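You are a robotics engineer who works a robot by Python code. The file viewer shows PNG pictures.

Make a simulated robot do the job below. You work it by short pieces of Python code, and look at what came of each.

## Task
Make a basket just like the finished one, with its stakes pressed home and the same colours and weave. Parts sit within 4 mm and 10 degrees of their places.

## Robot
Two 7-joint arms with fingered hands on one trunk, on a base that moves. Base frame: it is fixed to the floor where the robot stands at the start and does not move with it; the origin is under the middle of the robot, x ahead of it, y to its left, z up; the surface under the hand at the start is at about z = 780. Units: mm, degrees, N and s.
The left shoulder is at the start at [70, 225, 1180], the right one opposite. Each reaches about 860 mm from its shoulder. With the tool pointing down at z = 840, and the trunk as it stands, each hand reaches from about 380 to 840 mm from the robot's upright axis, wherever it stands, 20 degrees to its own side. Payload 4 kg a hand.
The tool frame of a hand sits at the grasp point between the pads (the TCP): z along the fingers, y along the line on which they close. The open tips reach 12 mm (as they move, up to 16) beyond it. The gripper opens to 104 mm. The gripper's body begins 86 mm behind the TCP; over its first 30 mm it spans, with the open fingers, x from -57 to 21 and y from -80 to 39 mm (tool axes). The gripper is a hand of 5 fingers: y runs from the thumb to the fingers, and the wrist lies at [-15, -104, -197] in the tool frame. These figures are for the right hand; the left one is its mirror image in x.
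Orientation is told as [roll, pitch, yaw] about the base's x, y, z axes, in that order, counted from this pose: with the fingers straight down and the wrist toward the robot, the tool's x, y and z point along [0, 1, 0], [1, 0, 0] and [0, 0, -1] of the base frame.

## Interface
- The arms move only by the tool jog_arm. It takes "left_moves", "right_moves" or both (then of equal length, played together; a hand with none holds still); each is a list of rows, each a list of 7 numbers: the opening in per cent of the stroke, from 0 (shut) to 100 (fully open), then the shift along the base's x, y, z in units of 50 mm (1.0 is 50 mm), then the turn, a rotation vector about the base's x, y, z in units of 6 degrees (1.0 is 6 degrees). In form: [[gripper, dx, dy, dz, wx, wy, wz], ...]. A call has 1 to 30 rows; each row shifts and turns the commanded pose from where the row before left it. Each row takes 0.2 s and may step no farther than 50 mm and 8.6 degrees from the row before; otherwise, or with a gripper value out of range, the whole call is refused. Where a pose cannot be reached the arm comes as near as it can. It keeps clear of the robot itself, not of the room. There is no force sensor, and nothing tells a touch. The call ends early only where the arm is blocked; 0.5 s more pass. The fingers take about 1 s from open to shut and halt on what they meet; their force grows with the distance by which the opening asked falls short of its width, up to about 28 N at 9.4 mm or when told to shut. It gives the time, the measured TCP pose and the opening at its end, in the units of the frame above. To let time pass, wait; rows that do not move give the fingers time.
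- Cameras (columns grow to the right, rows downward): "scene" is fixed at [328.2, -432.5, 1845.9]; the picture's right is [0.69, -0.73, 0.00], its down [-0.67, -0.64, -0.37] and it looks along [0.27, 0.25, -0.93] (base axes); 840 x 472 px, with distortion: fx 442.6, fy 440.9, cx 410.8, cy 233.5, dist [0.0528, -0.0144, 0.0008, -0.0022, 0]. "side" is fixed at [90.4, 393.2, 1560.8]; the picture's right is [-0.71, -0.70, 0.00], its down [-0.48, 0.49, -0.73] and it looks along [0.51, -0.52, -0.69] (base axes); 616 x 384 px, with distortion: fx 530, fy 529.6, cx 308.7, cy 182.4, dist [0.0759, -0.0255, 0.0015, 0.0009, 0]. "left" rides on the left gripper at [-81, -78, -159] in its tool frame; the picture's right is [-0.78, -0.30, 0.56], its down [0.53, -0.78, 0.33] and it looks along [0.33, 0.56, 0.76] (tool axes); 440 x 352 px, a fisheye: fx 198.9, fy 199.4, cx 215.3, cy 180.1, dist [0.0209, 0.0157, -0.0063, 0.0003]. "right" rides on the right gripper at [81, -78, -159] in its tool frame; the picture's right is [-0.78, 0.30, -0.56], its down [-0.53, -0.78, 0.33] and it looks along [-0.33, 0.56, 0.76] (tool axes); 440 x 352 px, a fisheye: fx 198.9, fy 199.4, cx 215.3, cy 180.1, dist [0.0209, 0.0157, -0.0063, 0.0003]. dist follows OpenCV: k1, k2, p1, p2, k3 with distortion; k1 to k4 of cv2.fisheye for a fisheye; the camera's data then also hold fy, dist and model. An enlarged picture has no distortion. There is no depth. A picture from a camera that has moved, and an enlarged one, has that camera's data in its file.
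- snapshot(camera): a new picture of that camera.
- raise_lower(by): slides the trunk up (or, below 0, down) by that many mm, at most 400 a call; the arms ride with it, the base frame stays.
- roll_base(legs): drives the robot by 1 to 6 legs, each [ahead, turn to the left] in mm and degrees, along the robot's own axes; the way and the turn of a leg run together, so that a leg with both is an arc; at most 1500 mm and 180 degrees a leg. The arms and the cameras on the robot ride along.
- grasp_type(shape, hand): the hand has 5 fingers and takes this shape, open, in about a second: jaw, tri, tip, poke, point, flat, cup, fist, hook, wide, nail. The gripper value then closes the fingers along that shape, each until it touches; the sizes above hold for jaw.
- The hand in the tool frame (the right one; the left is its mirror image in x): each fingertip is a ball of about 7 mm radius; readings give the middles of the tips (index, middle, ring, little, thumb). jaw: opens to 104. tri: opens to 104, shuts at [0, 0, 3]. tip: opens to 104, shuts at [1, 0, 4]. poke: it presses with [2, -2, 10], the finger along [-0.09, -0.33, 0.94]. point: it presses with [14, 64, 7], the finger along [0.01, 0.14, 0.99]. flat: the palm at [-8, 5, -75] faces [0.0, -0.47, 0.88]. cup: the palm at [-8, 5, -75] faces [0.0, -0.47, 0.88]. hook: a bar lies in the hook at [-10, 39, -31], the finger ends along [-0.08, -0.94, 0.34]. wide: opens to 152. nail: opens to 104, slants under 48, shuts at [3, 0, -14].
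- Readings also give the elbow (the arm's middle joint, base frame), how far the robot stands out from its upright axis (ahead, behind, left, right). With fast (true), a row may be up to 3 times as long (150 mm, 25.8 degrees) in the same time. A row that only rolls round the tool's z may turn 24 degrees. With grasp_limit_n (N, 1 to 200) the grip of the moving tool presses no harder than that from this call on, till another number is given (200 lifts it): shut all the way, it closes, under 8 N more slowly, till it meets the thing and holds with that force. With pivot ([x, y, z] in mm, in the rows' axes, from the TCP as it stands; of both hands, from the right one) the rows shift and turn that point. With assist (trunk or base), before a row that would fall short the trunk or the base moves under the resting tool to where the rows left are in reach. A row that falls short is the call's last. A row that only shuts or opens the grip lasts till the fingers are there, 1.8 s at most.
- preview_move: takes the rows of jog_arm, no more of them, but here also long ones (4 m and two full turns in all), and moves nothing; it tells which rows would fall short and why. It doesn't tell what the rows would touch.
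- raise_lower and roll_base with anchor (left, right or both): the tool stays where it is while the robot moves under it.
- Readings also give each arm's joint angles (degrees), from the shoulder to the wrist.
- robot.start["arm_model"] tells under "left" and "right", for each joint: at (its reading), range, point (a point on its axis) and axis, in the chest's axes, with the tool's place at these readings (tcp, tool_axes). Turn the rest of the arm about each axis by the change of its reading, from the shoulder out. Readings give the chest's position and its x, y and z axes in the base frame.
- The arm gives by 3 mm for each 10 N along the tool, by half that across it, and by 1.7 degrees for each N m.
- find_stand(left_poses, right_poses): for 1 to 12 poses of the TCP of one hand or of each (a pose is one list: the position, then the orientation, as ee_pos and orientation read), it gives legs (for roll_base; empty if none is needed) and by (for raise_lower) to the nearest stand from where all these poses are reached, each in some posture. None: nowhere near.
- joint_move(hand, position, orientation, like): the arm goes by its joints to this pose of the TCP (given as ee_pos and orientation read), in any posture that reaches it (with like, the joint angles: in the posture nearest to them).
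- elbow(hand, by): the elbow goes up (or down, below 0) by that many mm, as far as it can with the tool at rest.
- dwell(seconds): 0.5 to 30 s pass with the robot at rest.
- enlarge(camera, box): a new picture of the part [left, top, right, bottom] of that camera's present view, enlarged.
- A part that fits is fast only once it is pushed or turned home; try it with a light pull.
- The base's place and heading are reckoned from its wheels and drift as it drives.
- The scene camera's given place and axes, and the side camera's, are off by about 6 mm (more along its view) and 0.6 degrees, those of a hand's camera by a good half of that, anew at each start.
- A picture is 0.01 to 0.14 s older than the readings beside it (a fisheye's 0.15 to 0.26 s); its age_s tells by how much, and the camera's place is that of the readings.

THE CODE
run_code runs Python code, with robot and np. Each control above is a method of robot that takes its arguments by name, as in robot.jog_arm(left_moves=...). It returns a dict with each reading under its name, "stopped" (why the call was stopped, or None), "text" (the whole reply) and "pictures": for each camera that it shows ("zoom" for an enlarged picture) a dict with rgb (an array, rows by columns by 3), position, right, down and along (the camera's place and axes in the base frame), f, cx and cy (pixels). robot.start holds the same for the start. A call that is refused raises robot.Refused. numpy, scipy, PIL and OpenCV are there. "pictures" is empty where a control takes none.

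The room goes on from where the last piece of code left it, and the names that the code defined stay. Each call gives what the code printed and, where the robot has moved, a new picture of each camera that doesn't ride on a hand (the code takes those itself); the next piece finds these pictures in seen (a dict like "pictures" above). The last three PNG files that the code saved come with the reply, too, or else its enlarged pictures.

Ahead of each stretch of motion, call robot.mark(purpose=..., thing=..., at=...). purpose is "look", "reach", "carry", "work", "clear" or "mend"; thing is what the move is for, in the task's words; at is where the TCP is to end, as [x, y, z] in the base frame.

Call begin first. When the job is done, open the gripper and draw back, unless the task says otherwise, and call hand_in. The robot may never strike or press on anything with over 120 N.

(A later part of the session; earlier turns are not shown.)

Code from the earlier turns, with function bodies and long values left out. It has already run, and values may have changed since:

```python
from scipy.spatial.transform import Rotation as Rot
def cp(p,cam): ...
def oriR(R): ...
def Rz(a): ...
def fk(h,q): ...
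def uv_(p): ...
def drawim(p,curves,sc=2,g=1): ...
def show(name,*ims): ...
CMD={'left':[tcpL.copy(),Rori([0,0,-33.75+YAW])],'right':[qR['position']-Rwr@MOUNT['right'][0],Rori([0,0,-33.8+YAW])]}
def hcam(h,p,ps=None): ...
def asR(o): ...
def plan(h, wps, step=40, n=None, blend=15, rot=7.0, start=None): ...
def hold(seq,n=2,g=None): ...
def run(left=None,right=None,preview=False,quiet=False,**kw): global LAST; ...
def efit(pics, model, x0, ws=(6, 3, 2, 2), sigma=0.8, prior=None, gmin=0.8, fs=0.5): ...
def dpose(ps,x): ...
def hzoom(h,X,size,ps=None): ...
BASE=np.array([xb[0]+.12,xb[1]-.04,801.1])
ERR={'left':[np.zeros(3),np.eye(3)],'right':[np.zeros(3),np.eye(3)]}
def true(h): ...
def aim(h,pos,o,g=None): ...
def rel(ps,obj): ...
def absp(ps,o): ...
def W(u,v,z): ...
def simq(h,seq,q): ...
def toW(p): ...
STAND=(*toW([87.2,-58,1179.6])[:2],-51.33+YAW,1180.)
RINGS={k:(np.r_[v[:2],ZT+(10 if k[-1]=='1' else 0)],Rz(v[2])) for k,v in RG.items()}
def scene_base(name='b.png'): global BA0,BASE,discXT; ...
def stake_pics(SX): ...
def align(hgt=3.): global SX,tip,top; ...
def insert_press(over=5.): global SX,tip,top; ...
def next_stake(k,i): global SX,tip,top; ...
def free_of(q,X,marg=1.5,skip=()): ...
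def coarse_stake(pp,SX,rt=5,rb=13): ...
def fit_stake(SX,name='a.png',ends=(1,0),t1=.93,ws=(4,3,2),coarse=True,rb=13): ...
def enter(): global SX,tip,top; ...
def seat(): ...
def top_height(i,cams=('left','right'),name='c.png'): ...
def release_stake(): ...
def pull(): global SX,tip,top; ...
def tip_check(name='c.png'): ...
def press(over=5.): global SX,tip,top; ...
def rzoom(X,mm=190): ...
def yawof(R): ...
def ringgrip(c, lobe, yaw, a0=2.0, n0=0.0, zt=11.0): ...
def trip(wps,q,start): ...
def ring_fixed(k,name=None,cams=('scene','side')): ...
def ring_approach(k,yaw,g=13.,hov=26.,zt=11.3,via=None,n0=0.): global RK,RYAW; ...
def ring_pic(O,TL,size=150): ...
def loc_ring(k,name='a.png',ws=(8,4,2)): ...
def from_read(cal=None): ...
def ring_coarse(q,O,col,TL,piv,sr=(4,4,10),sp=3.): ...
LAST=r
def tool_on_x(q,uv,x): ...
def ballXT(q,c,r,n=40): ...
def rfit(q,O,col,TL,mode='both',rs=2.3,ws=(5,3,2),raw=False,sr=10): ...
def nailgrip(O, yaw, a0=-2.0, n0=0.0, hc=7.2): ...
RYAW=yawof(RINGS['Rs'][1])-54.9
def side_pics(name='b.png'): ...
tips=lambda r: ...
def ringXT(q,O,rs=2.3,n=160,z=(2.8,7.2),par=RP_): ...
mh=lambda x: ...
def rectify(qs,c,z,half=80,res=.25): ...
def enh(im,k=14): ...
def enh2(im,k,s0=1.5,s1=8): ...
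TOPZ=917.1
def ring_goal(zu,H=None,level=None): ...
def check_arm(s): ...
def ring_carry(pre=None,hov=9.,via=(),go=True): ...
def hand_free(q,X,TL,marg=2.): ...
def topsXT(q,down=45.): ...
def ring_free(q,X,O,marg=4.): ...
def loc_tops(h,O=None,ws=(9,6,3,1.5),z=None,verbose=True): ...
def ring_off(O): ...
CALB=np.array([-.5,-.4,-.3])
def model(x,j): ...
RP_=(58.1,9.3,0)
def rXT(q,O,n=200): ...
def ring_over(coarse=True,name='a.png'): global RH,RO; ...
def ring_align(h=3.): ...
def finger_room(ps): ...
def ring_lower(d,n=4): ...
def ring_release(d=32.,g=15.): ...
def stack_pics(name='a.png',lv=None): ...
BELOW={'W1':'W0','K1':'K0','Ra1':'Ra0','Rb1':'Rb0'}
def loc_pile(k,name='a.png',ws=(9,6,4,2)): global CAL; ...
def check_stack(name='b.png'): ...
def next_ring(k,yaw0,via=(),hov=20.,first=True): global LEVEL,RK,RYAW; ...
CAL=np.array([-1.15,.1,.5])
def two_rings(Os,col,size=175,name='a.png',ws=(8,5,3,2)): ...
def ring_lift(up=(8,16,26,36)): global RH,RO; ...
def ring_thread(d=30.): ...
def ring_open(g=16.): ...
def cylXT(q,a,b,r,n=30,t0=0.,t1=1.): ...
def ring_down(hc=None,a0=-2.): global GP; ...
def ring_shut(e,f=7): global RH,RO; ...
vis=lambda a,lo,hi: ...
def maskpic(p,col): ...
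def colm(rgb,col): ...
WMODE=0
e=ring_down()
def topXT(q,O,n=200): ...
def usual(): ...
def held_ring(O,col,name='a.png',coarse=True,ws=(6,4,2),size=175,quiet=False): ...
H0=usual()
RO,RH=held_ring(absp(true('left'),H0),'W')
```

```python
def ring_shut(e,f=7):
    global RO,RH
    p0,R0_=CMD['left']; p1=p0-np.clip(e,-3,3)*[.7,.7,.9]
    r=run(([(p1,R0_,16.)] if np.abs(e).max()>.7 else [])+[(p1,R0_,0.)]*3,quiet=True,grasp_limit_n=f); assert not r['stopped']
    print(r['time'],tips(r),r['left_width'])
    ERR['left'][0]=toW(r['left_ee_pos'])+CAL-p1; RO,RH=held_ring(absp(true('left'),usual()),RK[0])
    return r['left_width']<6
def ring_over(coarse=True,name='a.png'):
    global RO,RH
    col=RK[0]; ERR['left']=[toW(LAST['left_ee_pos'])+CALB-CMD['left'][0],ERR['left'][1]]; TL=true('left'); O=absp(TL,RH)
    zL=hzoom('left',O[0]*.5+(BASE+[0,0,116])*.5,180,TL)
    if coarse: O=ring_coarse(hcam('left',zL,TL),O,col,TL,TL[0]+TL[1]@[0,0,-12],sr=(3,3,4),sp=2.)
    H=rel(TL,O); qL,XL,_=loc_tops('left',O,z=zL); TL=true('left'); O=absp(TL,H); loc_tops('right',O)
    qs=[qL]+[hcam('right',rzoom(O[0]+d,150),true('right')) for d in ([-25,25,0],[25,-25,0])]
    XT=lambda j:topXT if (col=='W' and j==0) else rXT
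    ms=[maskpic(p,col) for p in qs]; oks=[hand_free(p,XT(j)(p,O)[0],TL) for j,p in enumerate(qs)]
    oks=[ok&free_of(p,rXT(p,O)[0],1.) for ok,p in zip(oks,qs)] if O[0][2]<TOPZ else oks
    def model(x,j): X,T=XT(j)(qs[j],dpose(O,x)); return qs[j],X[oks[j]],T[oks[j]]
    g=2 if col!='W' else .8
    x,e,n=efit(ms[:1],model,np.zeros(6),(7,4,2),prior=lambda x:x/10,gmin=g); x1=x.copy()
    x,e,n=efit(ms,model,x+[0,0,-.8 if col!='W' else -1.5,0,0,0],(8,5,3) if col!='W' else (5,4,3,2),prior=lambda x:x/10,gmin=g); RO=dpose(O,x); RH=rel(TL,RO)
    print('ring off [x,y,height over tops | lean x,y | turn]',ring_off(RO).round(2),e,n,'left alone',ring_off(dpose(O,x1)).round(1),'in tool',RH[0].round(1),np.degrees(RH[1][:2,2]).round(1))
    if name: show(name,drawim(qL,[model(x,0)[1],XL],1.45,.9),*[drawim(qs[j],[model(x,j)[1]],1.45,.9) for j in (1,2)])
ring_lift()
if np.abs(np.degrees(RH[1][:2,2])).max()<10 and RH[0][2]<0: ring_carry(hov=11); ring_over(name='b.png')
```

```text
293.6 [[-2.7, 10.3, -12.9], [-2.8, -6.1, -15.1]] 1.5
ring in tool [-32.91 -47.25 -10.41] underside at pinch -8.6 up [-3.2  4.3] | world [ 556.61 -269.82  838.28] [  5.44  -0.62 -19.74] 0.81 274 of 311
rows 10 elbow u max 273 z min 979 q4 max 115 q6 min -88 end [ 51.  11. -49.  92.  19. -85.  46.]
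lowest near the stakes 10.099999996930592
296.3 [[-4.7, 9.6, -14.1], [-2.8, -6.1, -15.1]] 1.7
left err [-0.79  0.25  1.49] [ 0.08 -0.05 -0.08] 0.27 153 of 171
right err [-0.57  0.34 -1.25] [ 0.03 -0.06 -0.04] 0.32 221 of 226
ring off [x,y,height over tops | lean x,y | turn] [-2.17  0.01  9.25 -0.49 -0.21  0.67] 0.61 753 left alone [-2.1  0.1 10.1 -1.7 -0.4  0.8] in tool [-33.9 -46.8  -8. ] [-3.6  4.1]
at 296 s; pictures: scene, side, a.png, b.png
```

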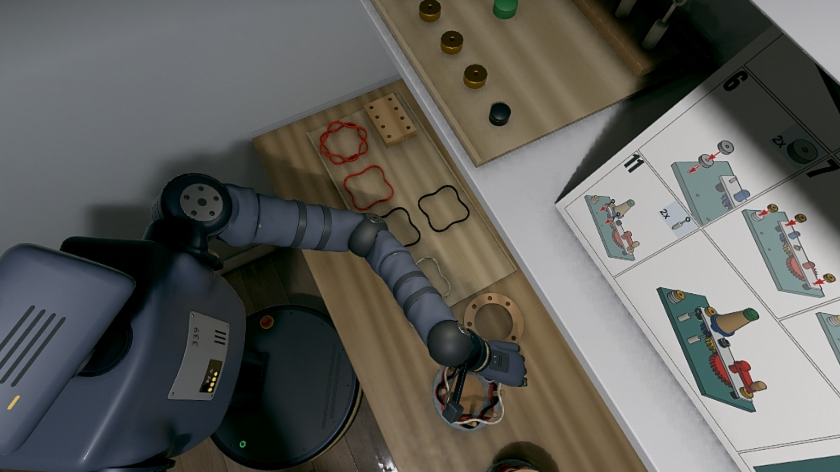

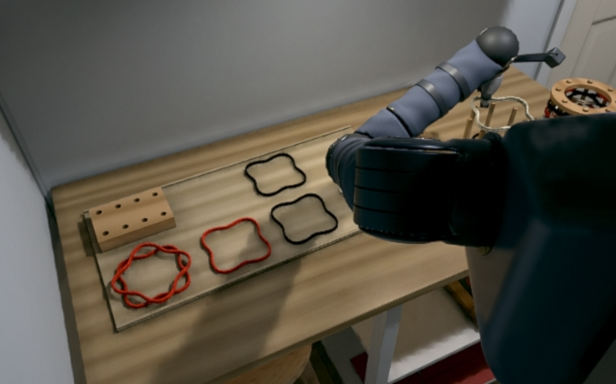

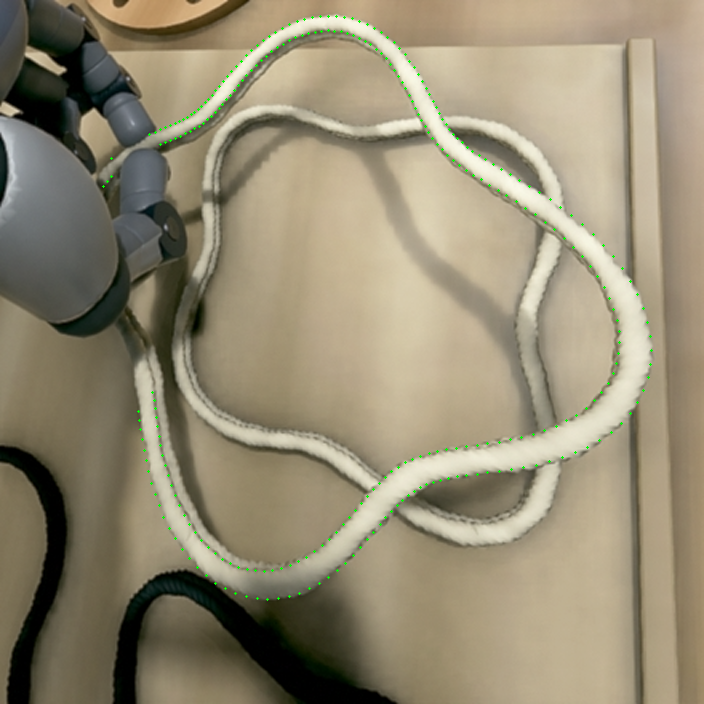

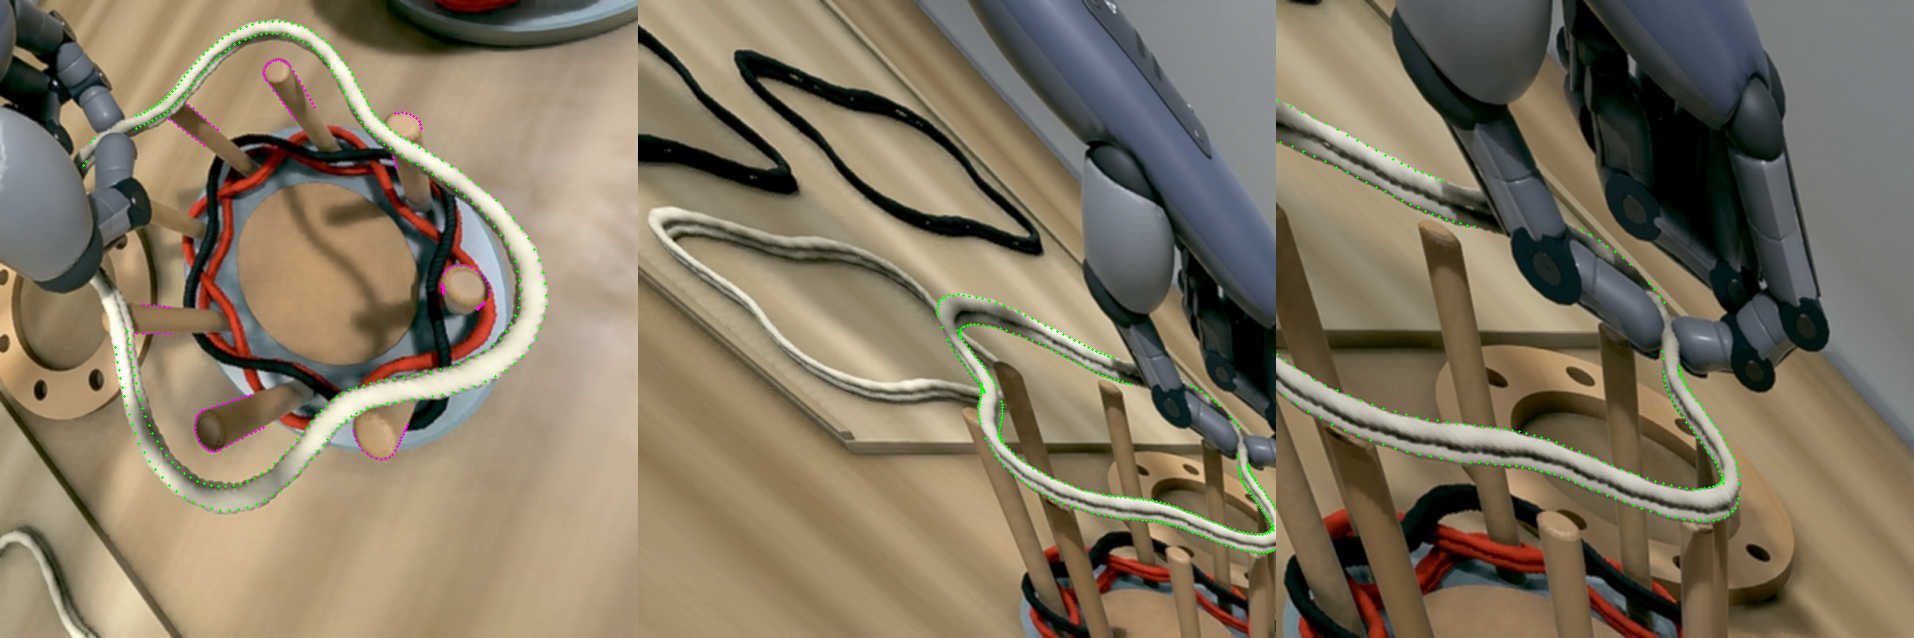

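```python
if ring_thread(): ring_open()
```

```text
left err [ 0.22 -0.73  1.52] [ 0.22 -0.35  0.03] 0.32 154 of 168
right err [-0.55  0.35 -1.55] [ 0.06 -0.06 -0.05] 0.35 192 of 189
ring off [x,y,height over tops | lean x,y | turn] [ 0.84 -1.23  2.89 -0.33  0.11  0.35] 0.61 758 left alone [ 1.  -1.2  3.7 -1.  -0.2  0.5] in tool [-34.1 -46.7  -8.1] [-3.5  3.9]
{'thumb': 2.1, 'index': 8.3, 'middle': 3.6, 'ring': 11.5, 'little': 20.9}
299.1 [[-3.8, 8.9, -13.4], [-2.8, -6.1, -15.1]]
left err [-0.41 -0.73  4.16] [ 0.12 -0.09 -0.2 ] 0.28 171 of 191
right err [-1.05  0.65 -1.33] [ 0.04 -0.11 -0.08] 0.3 221 of 247
ring off [x,y,height over tops | lean x,y | turn] [ -0.43   0.25 -26.62  -0.52  -0.44  -0.12] 0.62 604 left alone [ -0.3   0.3 -26.3  -1.   -0.4   0.2] in tool [-34.1 -46.6  -8.6] [-4.5  3.9]
at 299 s; pictures: scene, side, a.png
```

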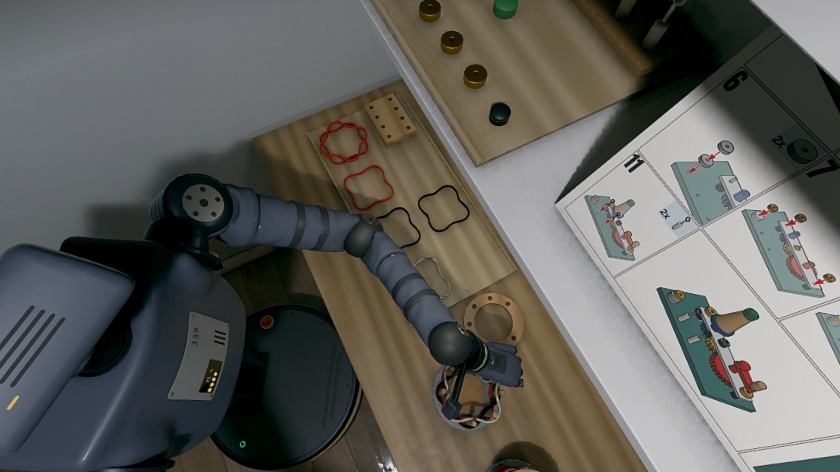

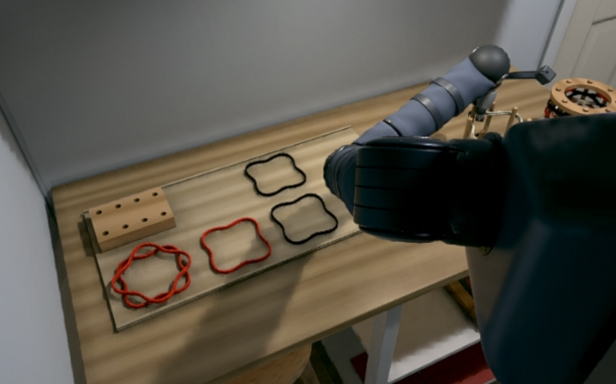

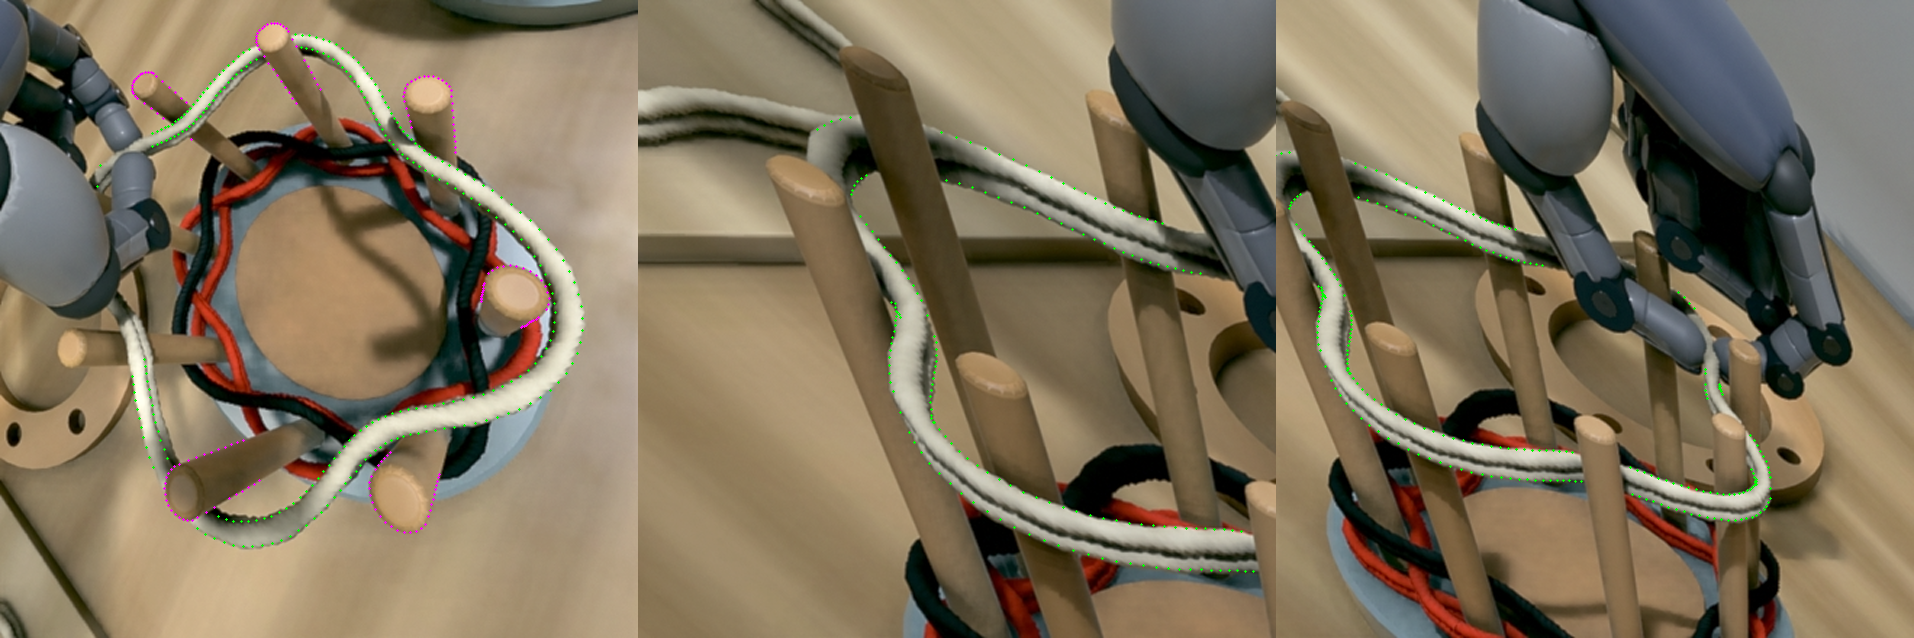

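```python
print(LAST['left_fingertips']); ring_open()
```

```text
[[-3.8, 8.9, -13.4], [9.1, -1.7, -60.0], [24.4, -4.1, -65.9], [36.8, -6.3, -70.1], [-2.8, -6.1, -15.1]]
300.6 [[-2.4, 15.8, -13.6], [-3.9, -15.6, -14.7]]
at 301 s; pictures: scene, side, b.png
```

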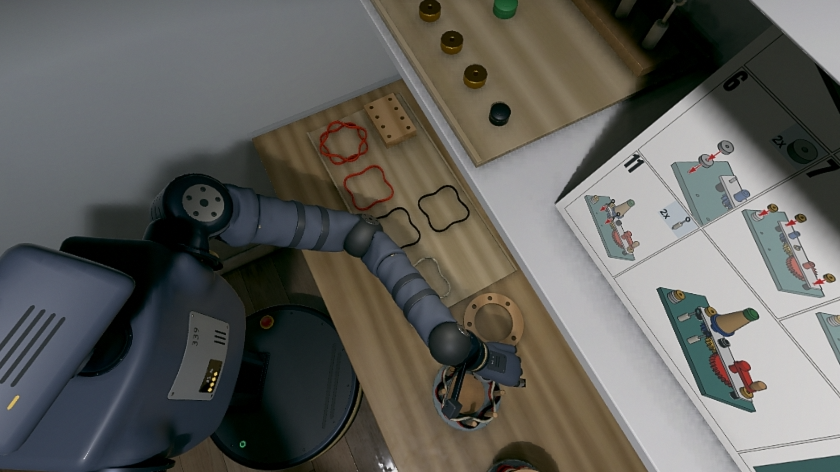

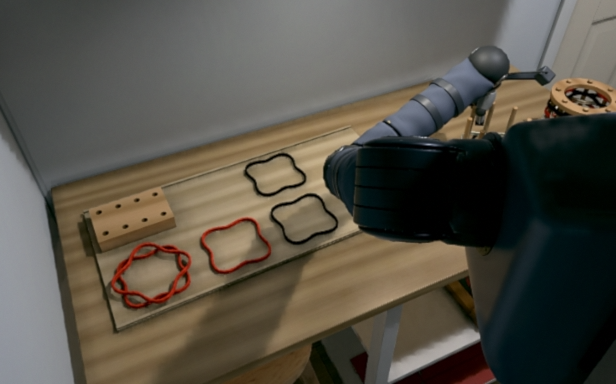

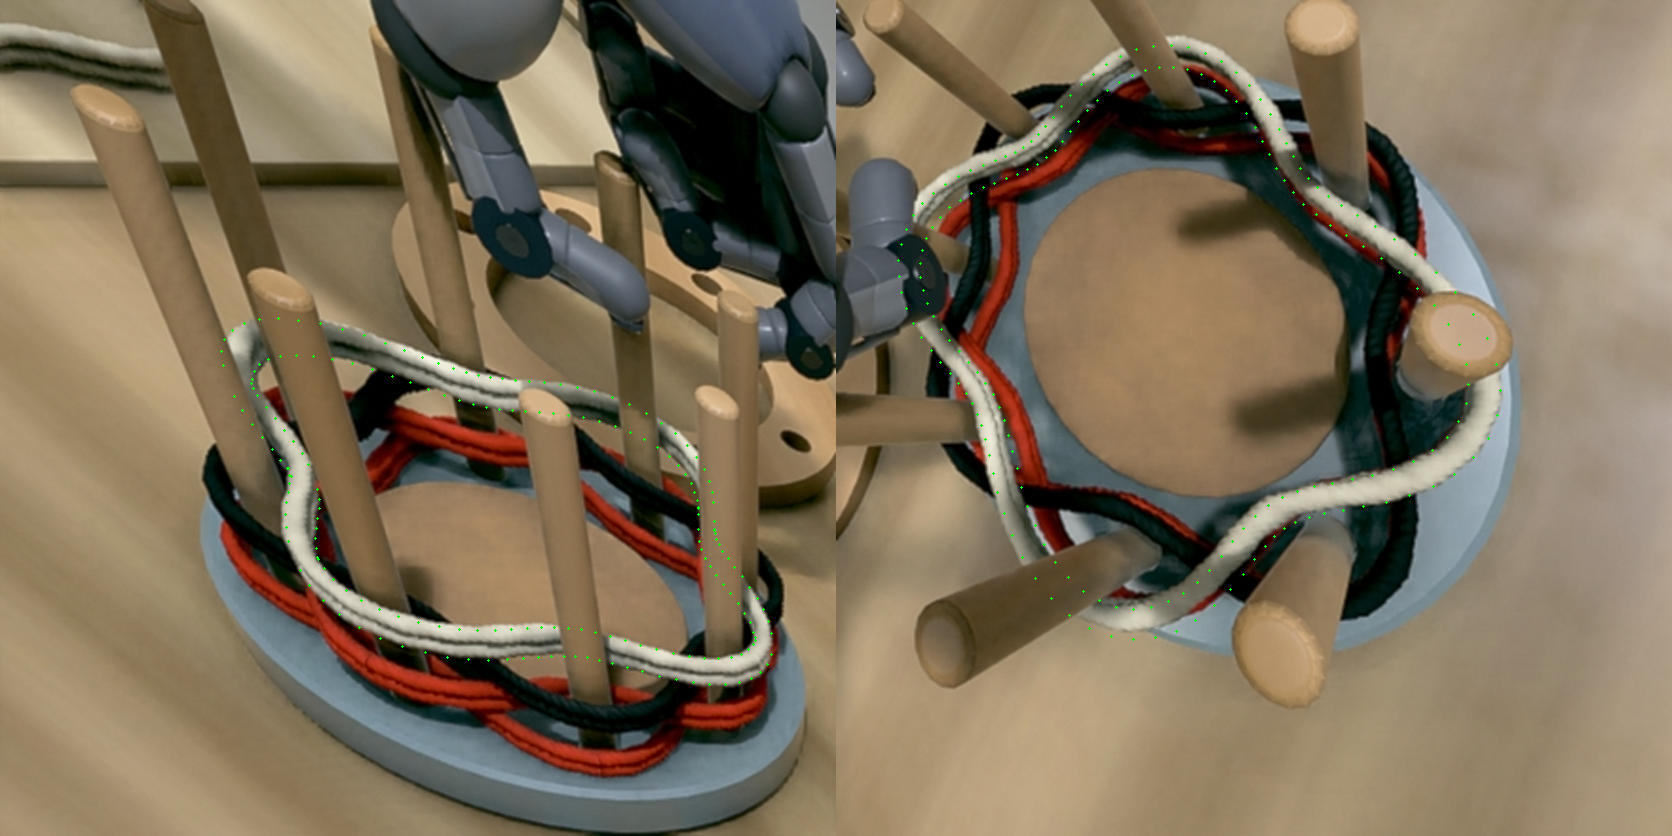

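```python
print(LAST['left_fingertips'],toW(LAST['left_ee_pos'])-CMD['left'][0])
A0=-3.5
def nailgrip(O,yaw,a0=None,n0=0.,hc=7.2):
    g,ch=ringgrip(O[0],yawof(O[1]),yaw,a0=A0 if a0 is None else a0,n0=n0,zt=hc); assert ch==1; return g-asR(yaw)@[-2.9,-.6,-14.7]
def ring_down(hc=None):
    global GP
    hc=(8.2 if RK in BELOW else 7.2) if hc is None else hc
    GP=nailgrip(RINGS[RK],RYAW,hc=hc); ERR['left'][0]=CAL+.5*(toW(LAST['left_ee_pos'])-CMD['left'][0])
    s=plan('left',[aim('left',GP+[0,0,.3],RYAW)],n=3); r=run(hold(s,3),quiet=True); assert not r['stopped']
    loc_pile(RK); e=true('left')[0]-GP; print(r['time'],tips(r),'off (tool axes)',asR(RYAW).T@e); return e
def usual():
    ft=np.array(LAST['left_fingertips']); ym=(ft[0][1]+ft[4][1])/2
    R=Rot.from_euler('xyz',[3,1.5,0],degrees=True).as_matrix()@asR(0).T@Rz(54.); return np.array([-33.2-A0,-48.8+ym,-9.]),R
for k in ('Ra0','K0','W0','Ks'):
    O,qs=ring_fixed(k,cams=('side',) if k=='W0' else ('scene','side')) if k!='W0' else (RINGS[k],None); RINGS[k]=O
next_ring('Ra0',-28,via=[(W(60,680,880),.7)])
```

```text
[[-2.4, 15.8, -13.6], [8.6, -3.2, -44.1], [25.3, -6.6, -58.5], [36.3, -7.6, -64.1], [-3.9, -15.6, -14.7]] [ 1.21 -0.56  3.63]
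Ra0 moved [ 0.27 -1.55 -0.  ] 0.5 426
K0 moved [-0.01 -0.06 -0.03] 0.67 282
Ks moved [ 0.18 -0.28 -0.1 ] 0.59 436
rows 20 elbow u max 432 z min 960 q4 max 130 q6 min -99 end [-55.  54.  38. 116.  43. -47.  31.]
306.1 yaw -29.45607085394751 [[-3.1, 15.0, -13.0], [-3.9, -15.6, -14.7]] elbow [399.71 444.7 ] [11.9, 106.7, -66.5, 116.2, 2.6, -23.0, 111.1]
base moved [-0.    0.01  0.01] 0.31 158
disc off [-1.47  1.03] 0.33 105
tops off [[0.1, 0.2], [-0.1, 0.0], [-0.0, -0.0], [-0.7, 0.1], [0.0, 0.0], [-0.0, 0.0], [0.0, -0.0], [-0.2, -0.0]]
ring 4 off its place [ 0.6 -0.7  0.2 -0.2  0.1 -1.5] 0.48 618
true-cmd [-1.49 -1.82  1.17] [ 0.11  0.52 -0.14] true-read [-0.91 -1.7   0.29] 0.4 324 of 328
at 306 s; pictures: scene, side, b.png, a.png
```

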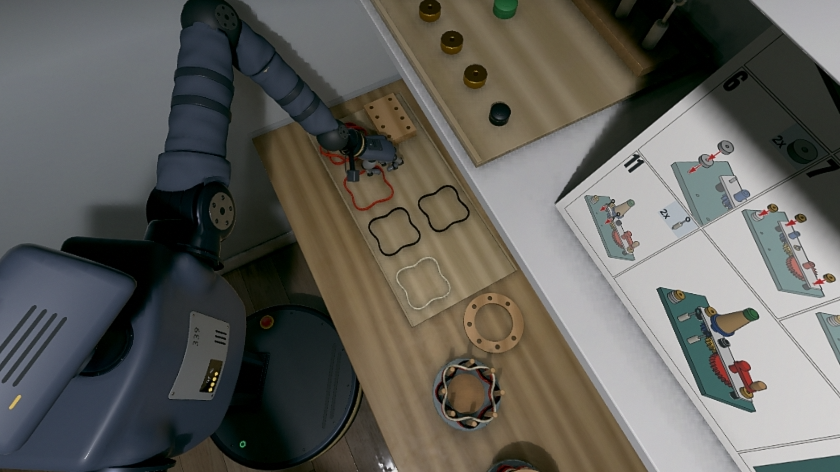

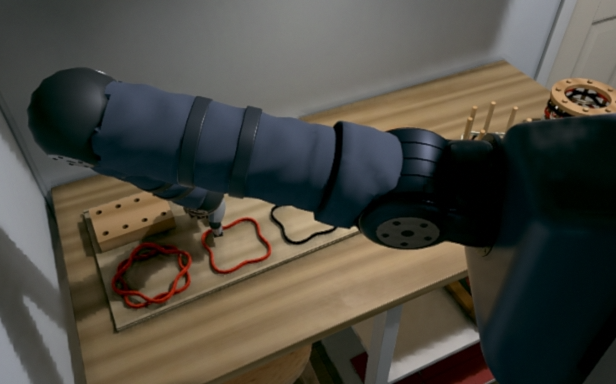

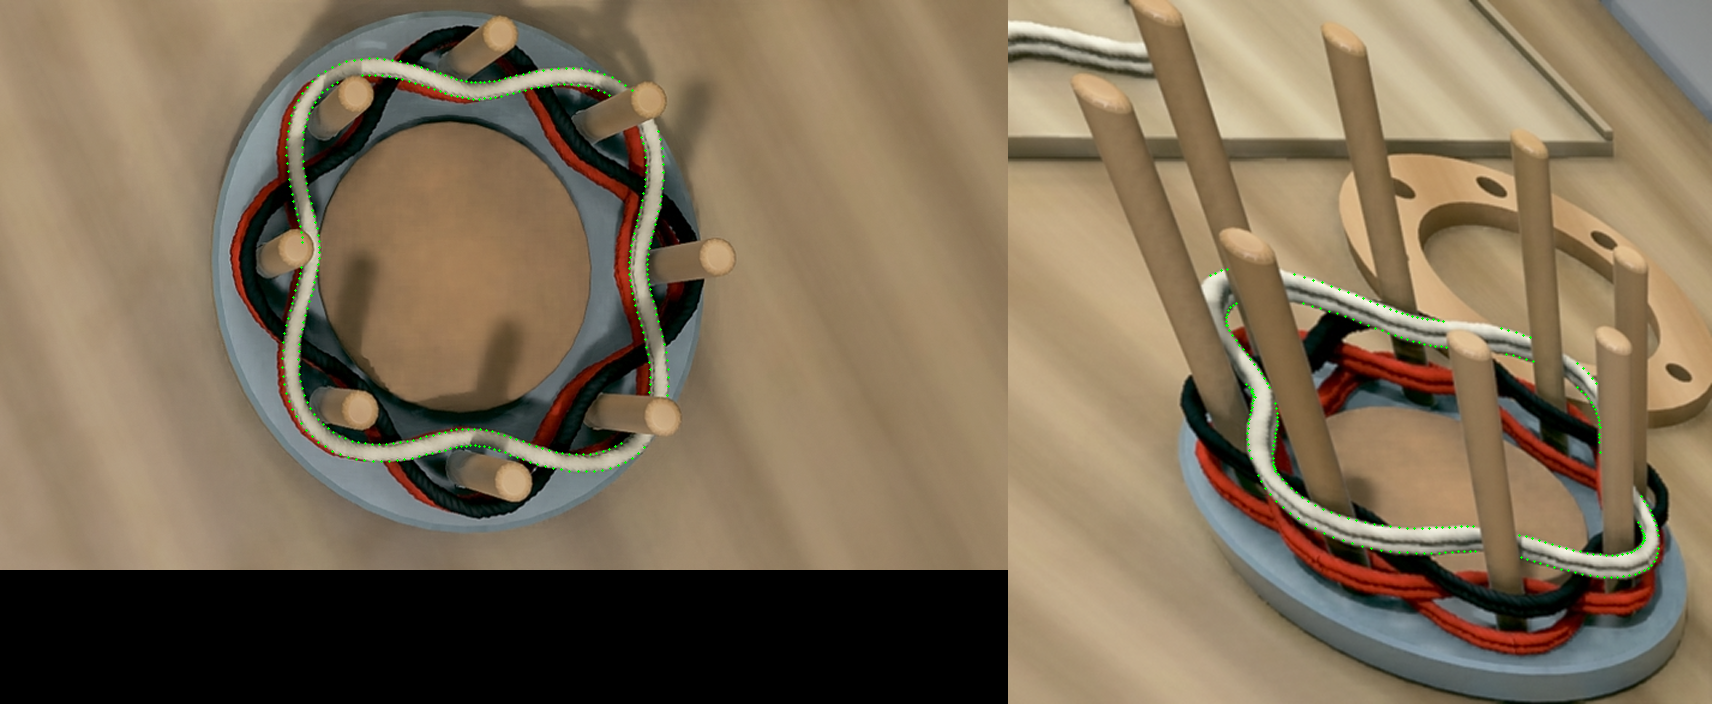

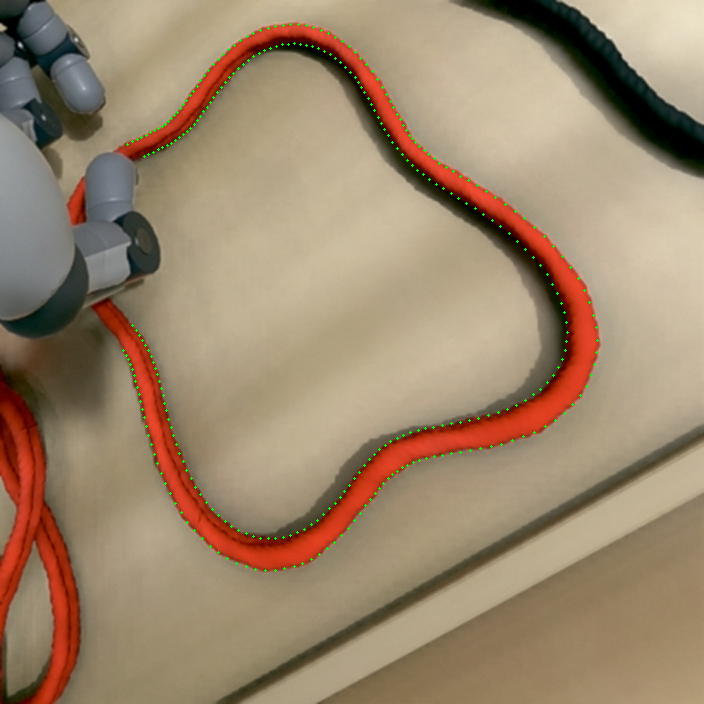

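```python
print(LAST['left_elbow']); e=ring_down()
if np.abs(e).max()<3.2:
    ok=ring_shut(e); print(ok); side_pics()
```

```text
[551.1, 235.6, 1256.4]
true-cmd [-1.2  -1.29  0.79] [ 0.06  0.6  -0.27] true-read [0.18 0.03 0.57] 0.42 304 of 324
307.8 [[-3.1, 15.2, -13.4], [-1.5, -16.3, -15.0]] off (tool axes) [ 0.41 -0.23 -0.36]
309.3 [[-3.8, 6.0, -15.1], [-3.3, -10.4, -16.4]] 3.3
ring in tool [-31.26 -50.    -8.18] underside at pinch -7.8 up [-0.2  0.6] | world [650.12  19.13 788.71] [ 0.56  0.26 25.28] 0.39 306 of 313
True
at 309 s; pictures: scene, side, a.png, b.png
```

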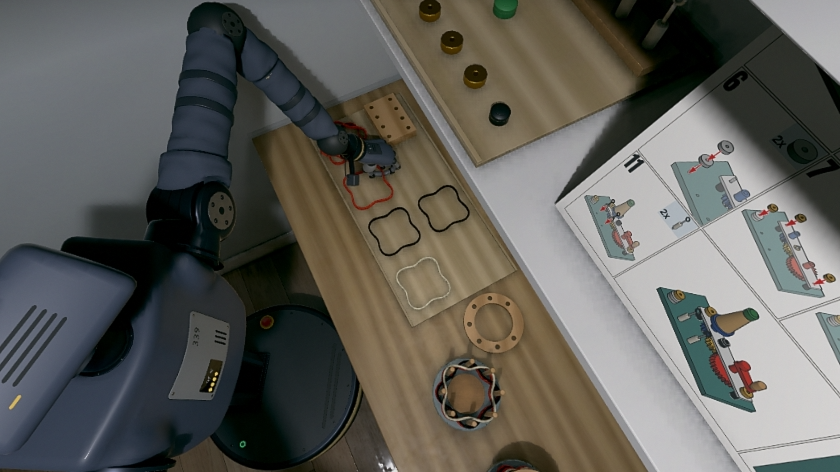

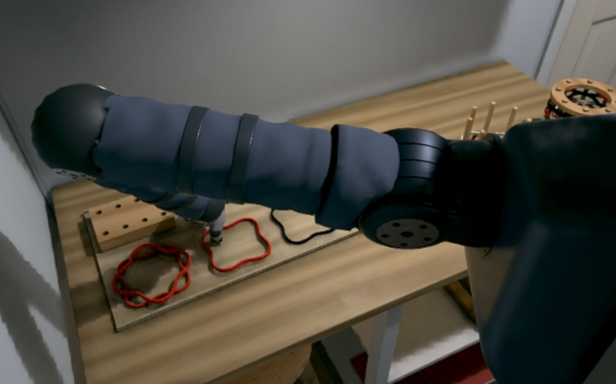

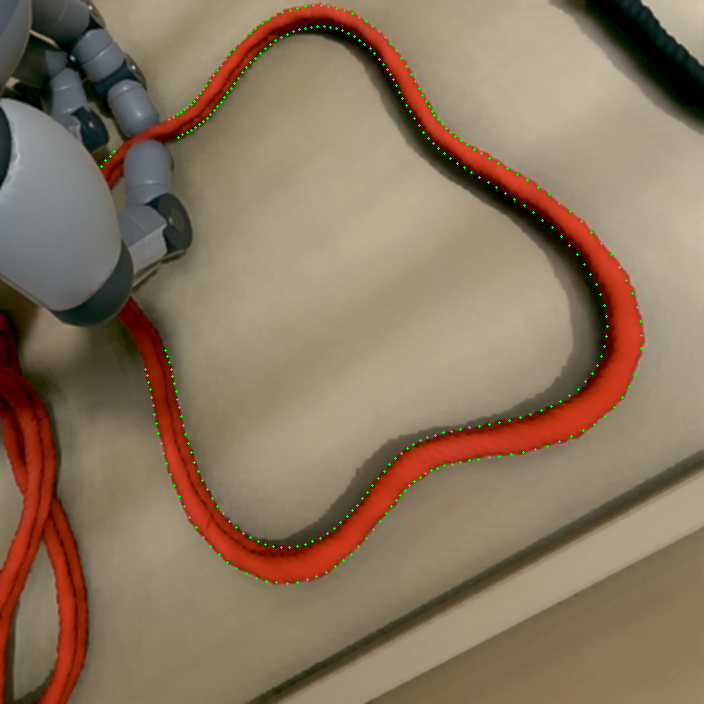

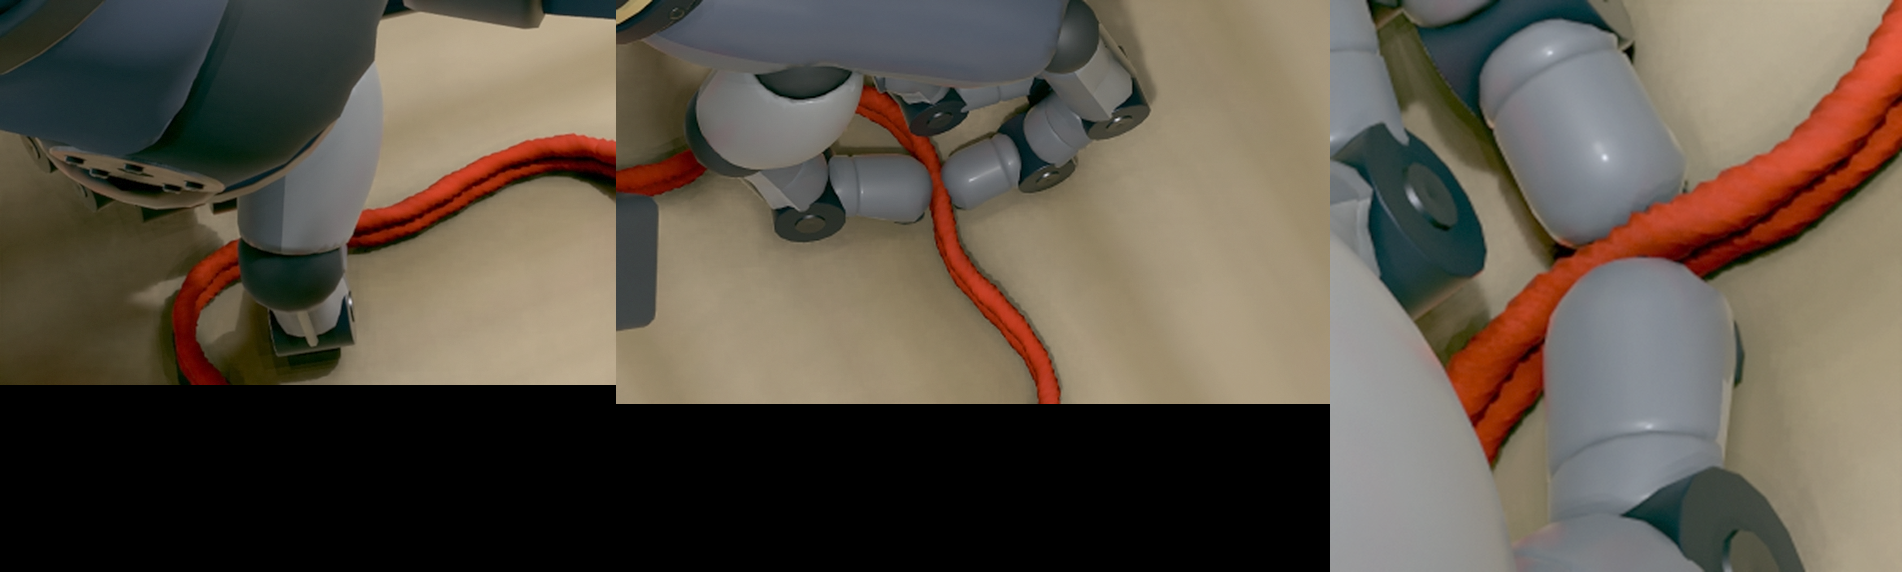

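```python
ring_lift()
via=[(W(60,690,880),Rz(-28)@CMD['left'][1],None)]
s=ring_carry(via=via,go=False); o=simq('left',s,LAST['left_joint angles'])
for q_,e_ in o[::2]: print(q_.round(0),np.r_[uv_(e_),e_[2]].round(0))
print(run(s,preview=True)['text'])
```

```text
310.7 [[-4.1, 4.0, -13.7], [-1.3, -9.8, -15.4]] 0.4
ring in tool [-27.08 -52.85 -11.23] underside at pinch -6.9 up [-1.6  5.5] | world [650.97  25.23 828.14] [ 4.97  1.85 20.69] 0.53 290 of 308
rows 19 elbow u max 398 z min 1269 q4 max 123 q6 min -31 end [-61. 186.  21.  80.  61.  10.  87.]
lowest near the stakes 8.10000004626204
[ 12. 109. -65. 119.   4. -23. 110.] [ 398.  443. 1269.]
[  1. 109. -47. 121.  16. -23.  95.] [ 385.  461. 1273.]
[-18. 111. -21. 122.  31. -22.  80.] [ 358.  492. 1280.]
[-35. 117.   1. 122.  36. -24.  79.] [ 317.  525. 1292.]
[-47. 125.  17. 123.  37. -28.  85.] [ 268.  554. 1299.]
[-53. 136.  28. 121.  40. -30.  91.] [ 204.  574. 1311.]
[-57. 147.  35. 116.  45. -30.  93.] [ 137.  579. 1322.]
[-59. 160.  35. 104.  51. -18.  86.] [  64.  571. 1327.]
[-59. 178.  26.  88.  61.   3.  83.] [ -30.  529. 1335.]
[-61. 186.  21.  80.  61.  10.  87.] [ -71.  508. 1320.]
every row is in reach
left fingertips at the last pose, as now bent (base frame): [[443.0, -572.0, 934.0], [459.0, -563.0, 978.0], [476.0, -562.0, 983.0], [489.0, -563.0, 987.0], [449.0, -558.0, 933.0]]
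at 311 s; pictures: scene, side, a.png
```

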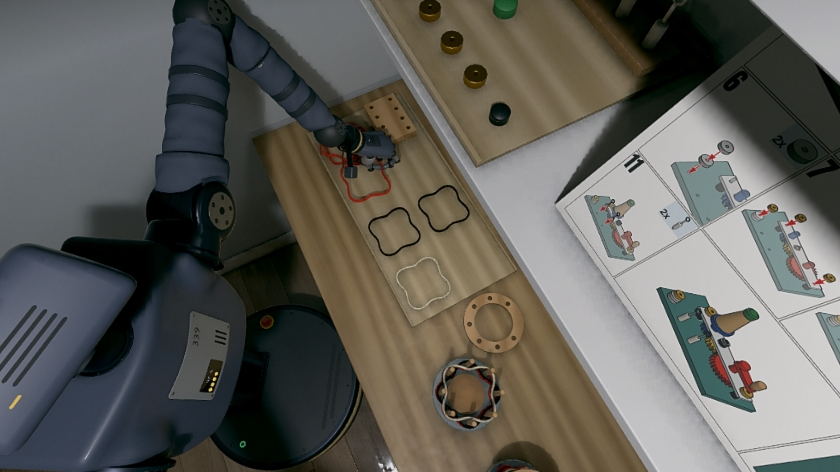

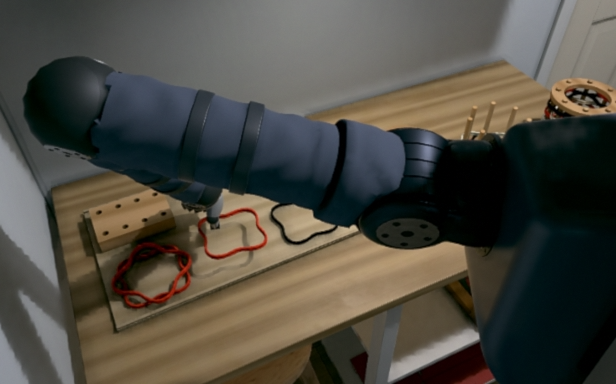

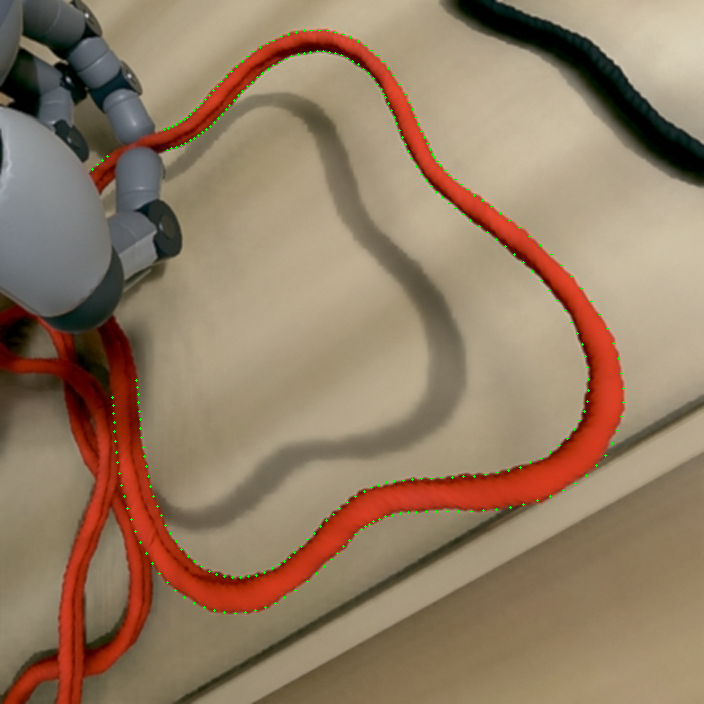

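```python
def elbow_circle(q):
    Rb=Rz(STAND[2]); o=np.array([STAND[0],STAND[1],STAND[3]]); p,R,pts,axs=fk('left',np.array(q,float)); P_=pts@Rb.T+o; S_,E_,W_=P_[1],P_[3],P_[5]
    ax=(W_-S_)/np.linalg.norm(W_-S_); return np.array([S_+Rot.from_rotvec(ax*np.radians(a)).apply(E_-S_) for a in range(-90,91,10)]),S_,W_
Ec,S_,W_=elbow_circle(LAST['left_joint angles']); print(np.r_[uv_(S_),S_[2]],np.r_[uv_(W_),W_[2]]); print(np.array([np.r_[uv_(e),e[2]] for e in Ec]).round(0))
# the wall's foot and the elbow's size, from the fixed cameras
qd=cp(seen['side'],'d'); qs_=cp(seen['scene'],'s'); E_=toW(LAST['left_elbow'])
wall=np.array([W(545,v,z_) for v in np.arange(300,951,25) for z_ in (780,)]); wall2=np.array([W(545,950,z_) for z_ in np.arange(780,1400,20)])
show('a.png',drawim(qd,[wall,wall2,ballXT(qd,E_,60)],1.4),drawim(qs_,[wall,wall2,ballXT(qs_,E_,60)],1.2))
```

```text
[ 124.02  281.12 1180.03] [ 278.13  567.12 1016.11]
[[ 352.  275.  941.]
 [ 383.  278.  975.]
 [ 409.  285. 1012.]
 [ 428.  298. 1052.]
 [ 441.  314. 1093.]
 [ 447.  334. 1134.]
 [ 445.  358. 1173.]
 [ 437.  384. 1210.]
 [ 421.  411. 1243.]
 [ 399.  439. 1272.]
 [ 371.  468. 1295.]
 [ 339.  495. 1312.]
 [ 302.  521. 1322.]
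 [ 262.  544. 1325.]
 [ 221.  564. 1321.]
 [ 179.  580. 1310.]
 [ 139.  592. 1293.]
 [ 100.  599. 1269.]
 [  65.  601. 1239.]]
at 311 s; pictures: a.png
```

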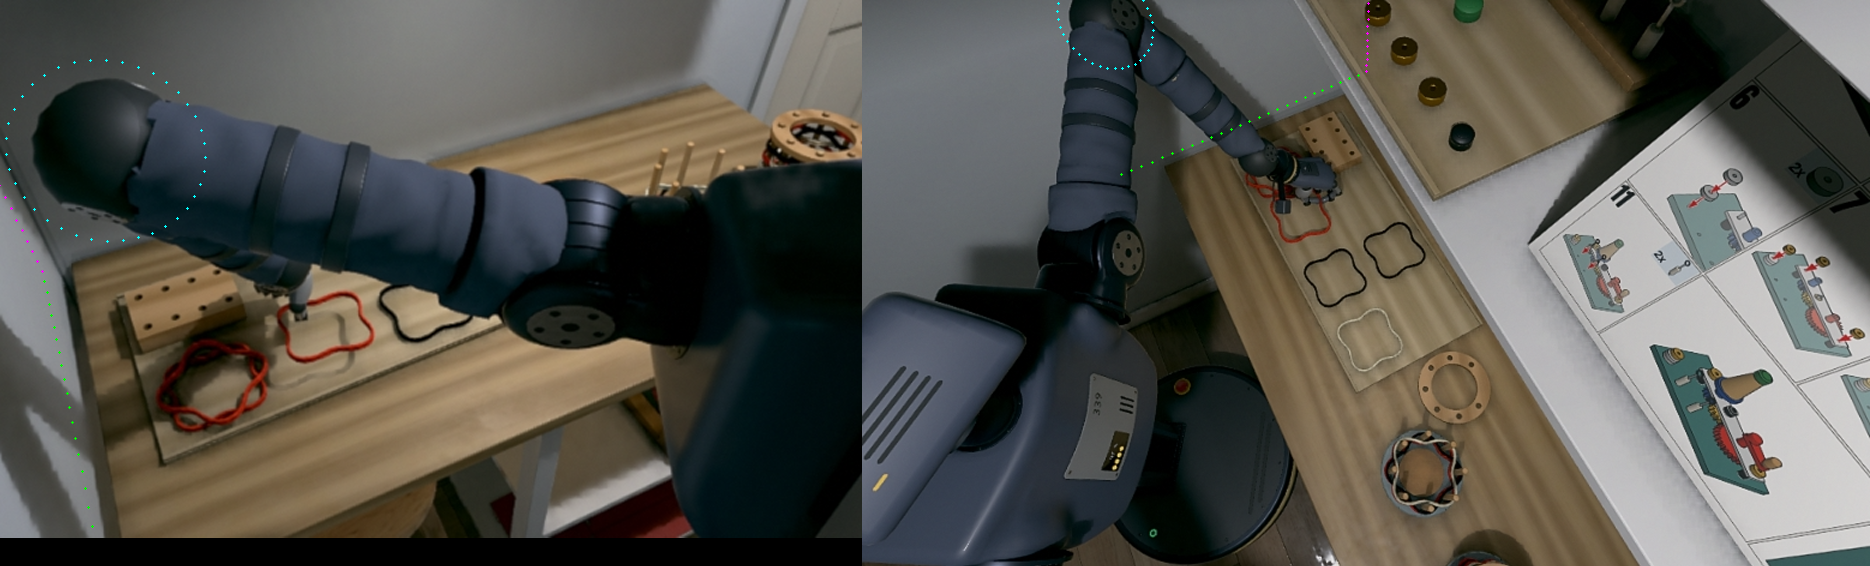

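```python
p0,R0_=CMD['left']; v1=W(90,685,872); R1_=Rz(-26)@R0_
s=plan('left',[(v1,R1_,None)],step=40); o=simq('left',s,LAST['left_joint angles']); print(o[-1][0].round(0),np.r_[uv_(o[-1][1]),o[-1][1][2]].round(0))
Ec,S_,W_=elbow_circle(o[-1][0]); print('circle u max',max(uv_(e)[0] for e in Ec),[np.r_[uv_(e),e[2]].round(0).tolist() for e in Ec[:10:2]])
robot.mark(purpose='carry',thing='red weaver ring',at=list(ring_goal(TOPZ-30)[0]))
r=run(s); print(np.r_[uv_(toW(r['left_elbow'])),r['left_elbow'][2]])
ez=r['left_elbow'][2]
r=robot.elbow(hand='left',by=round(1020-ez)); LAST=r; print(r['time'],r['stopped'],r['left_joint angles'],np.r_[uv_(toW(r['left_elbow'])),r['left_elbow'][2]],toW(r['left_ee_pos'])-CMD['left'][0],r['left_orientation'],oriR(CMD['left'][1]))
from_read(); RO,RH=held_ring(absp(true('left'),RH),RK[0])
```

```text
[-21. 114. -20. 121.  29. -18.  82.] [ 347.  497. 1294.]
circle u max 413.5134950900933 [[323.0, 377.0, 934.0], [381.0, 394.0, 1006.0], [411.0, 419.0, 1090.0], [408.0, 450.0, 1179.0], [375.0, 482.0, 1259.0]]
left rows 7 t 312.5 cmd [ 678.91 -128.1   872.  ] read-cmd [1.04 1.03 1.88] ori [0.4, -0.2, -56.3] w 0.4 elbow [580.9, 158.9, 1304.2] q [-21.8, 117.0, -19.9, 121.0, 25.4, -16.2, 87.2]
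[ 336.91  497.87 1304.2 ]
315.7 None [76.8, 95.2, -99.0, 121.0, 56.7, -37.7, 36.3] [ 410.1   449.37 1178.2 ] [2.34 1.25 1.78] [0.3, -0.2, -56.3] [  0.16  -0.51 -55.32]
ring in tool [-31.67 -50.11  -8.55] underside at pinch -7.1 up [-5.5  5. ] | world [ 626.81 -103.57  882.38] [ 6.91 -2.21  0.4 ] 0.59 302 of 313
at 316 s; pictures: scene, side, a.png
```

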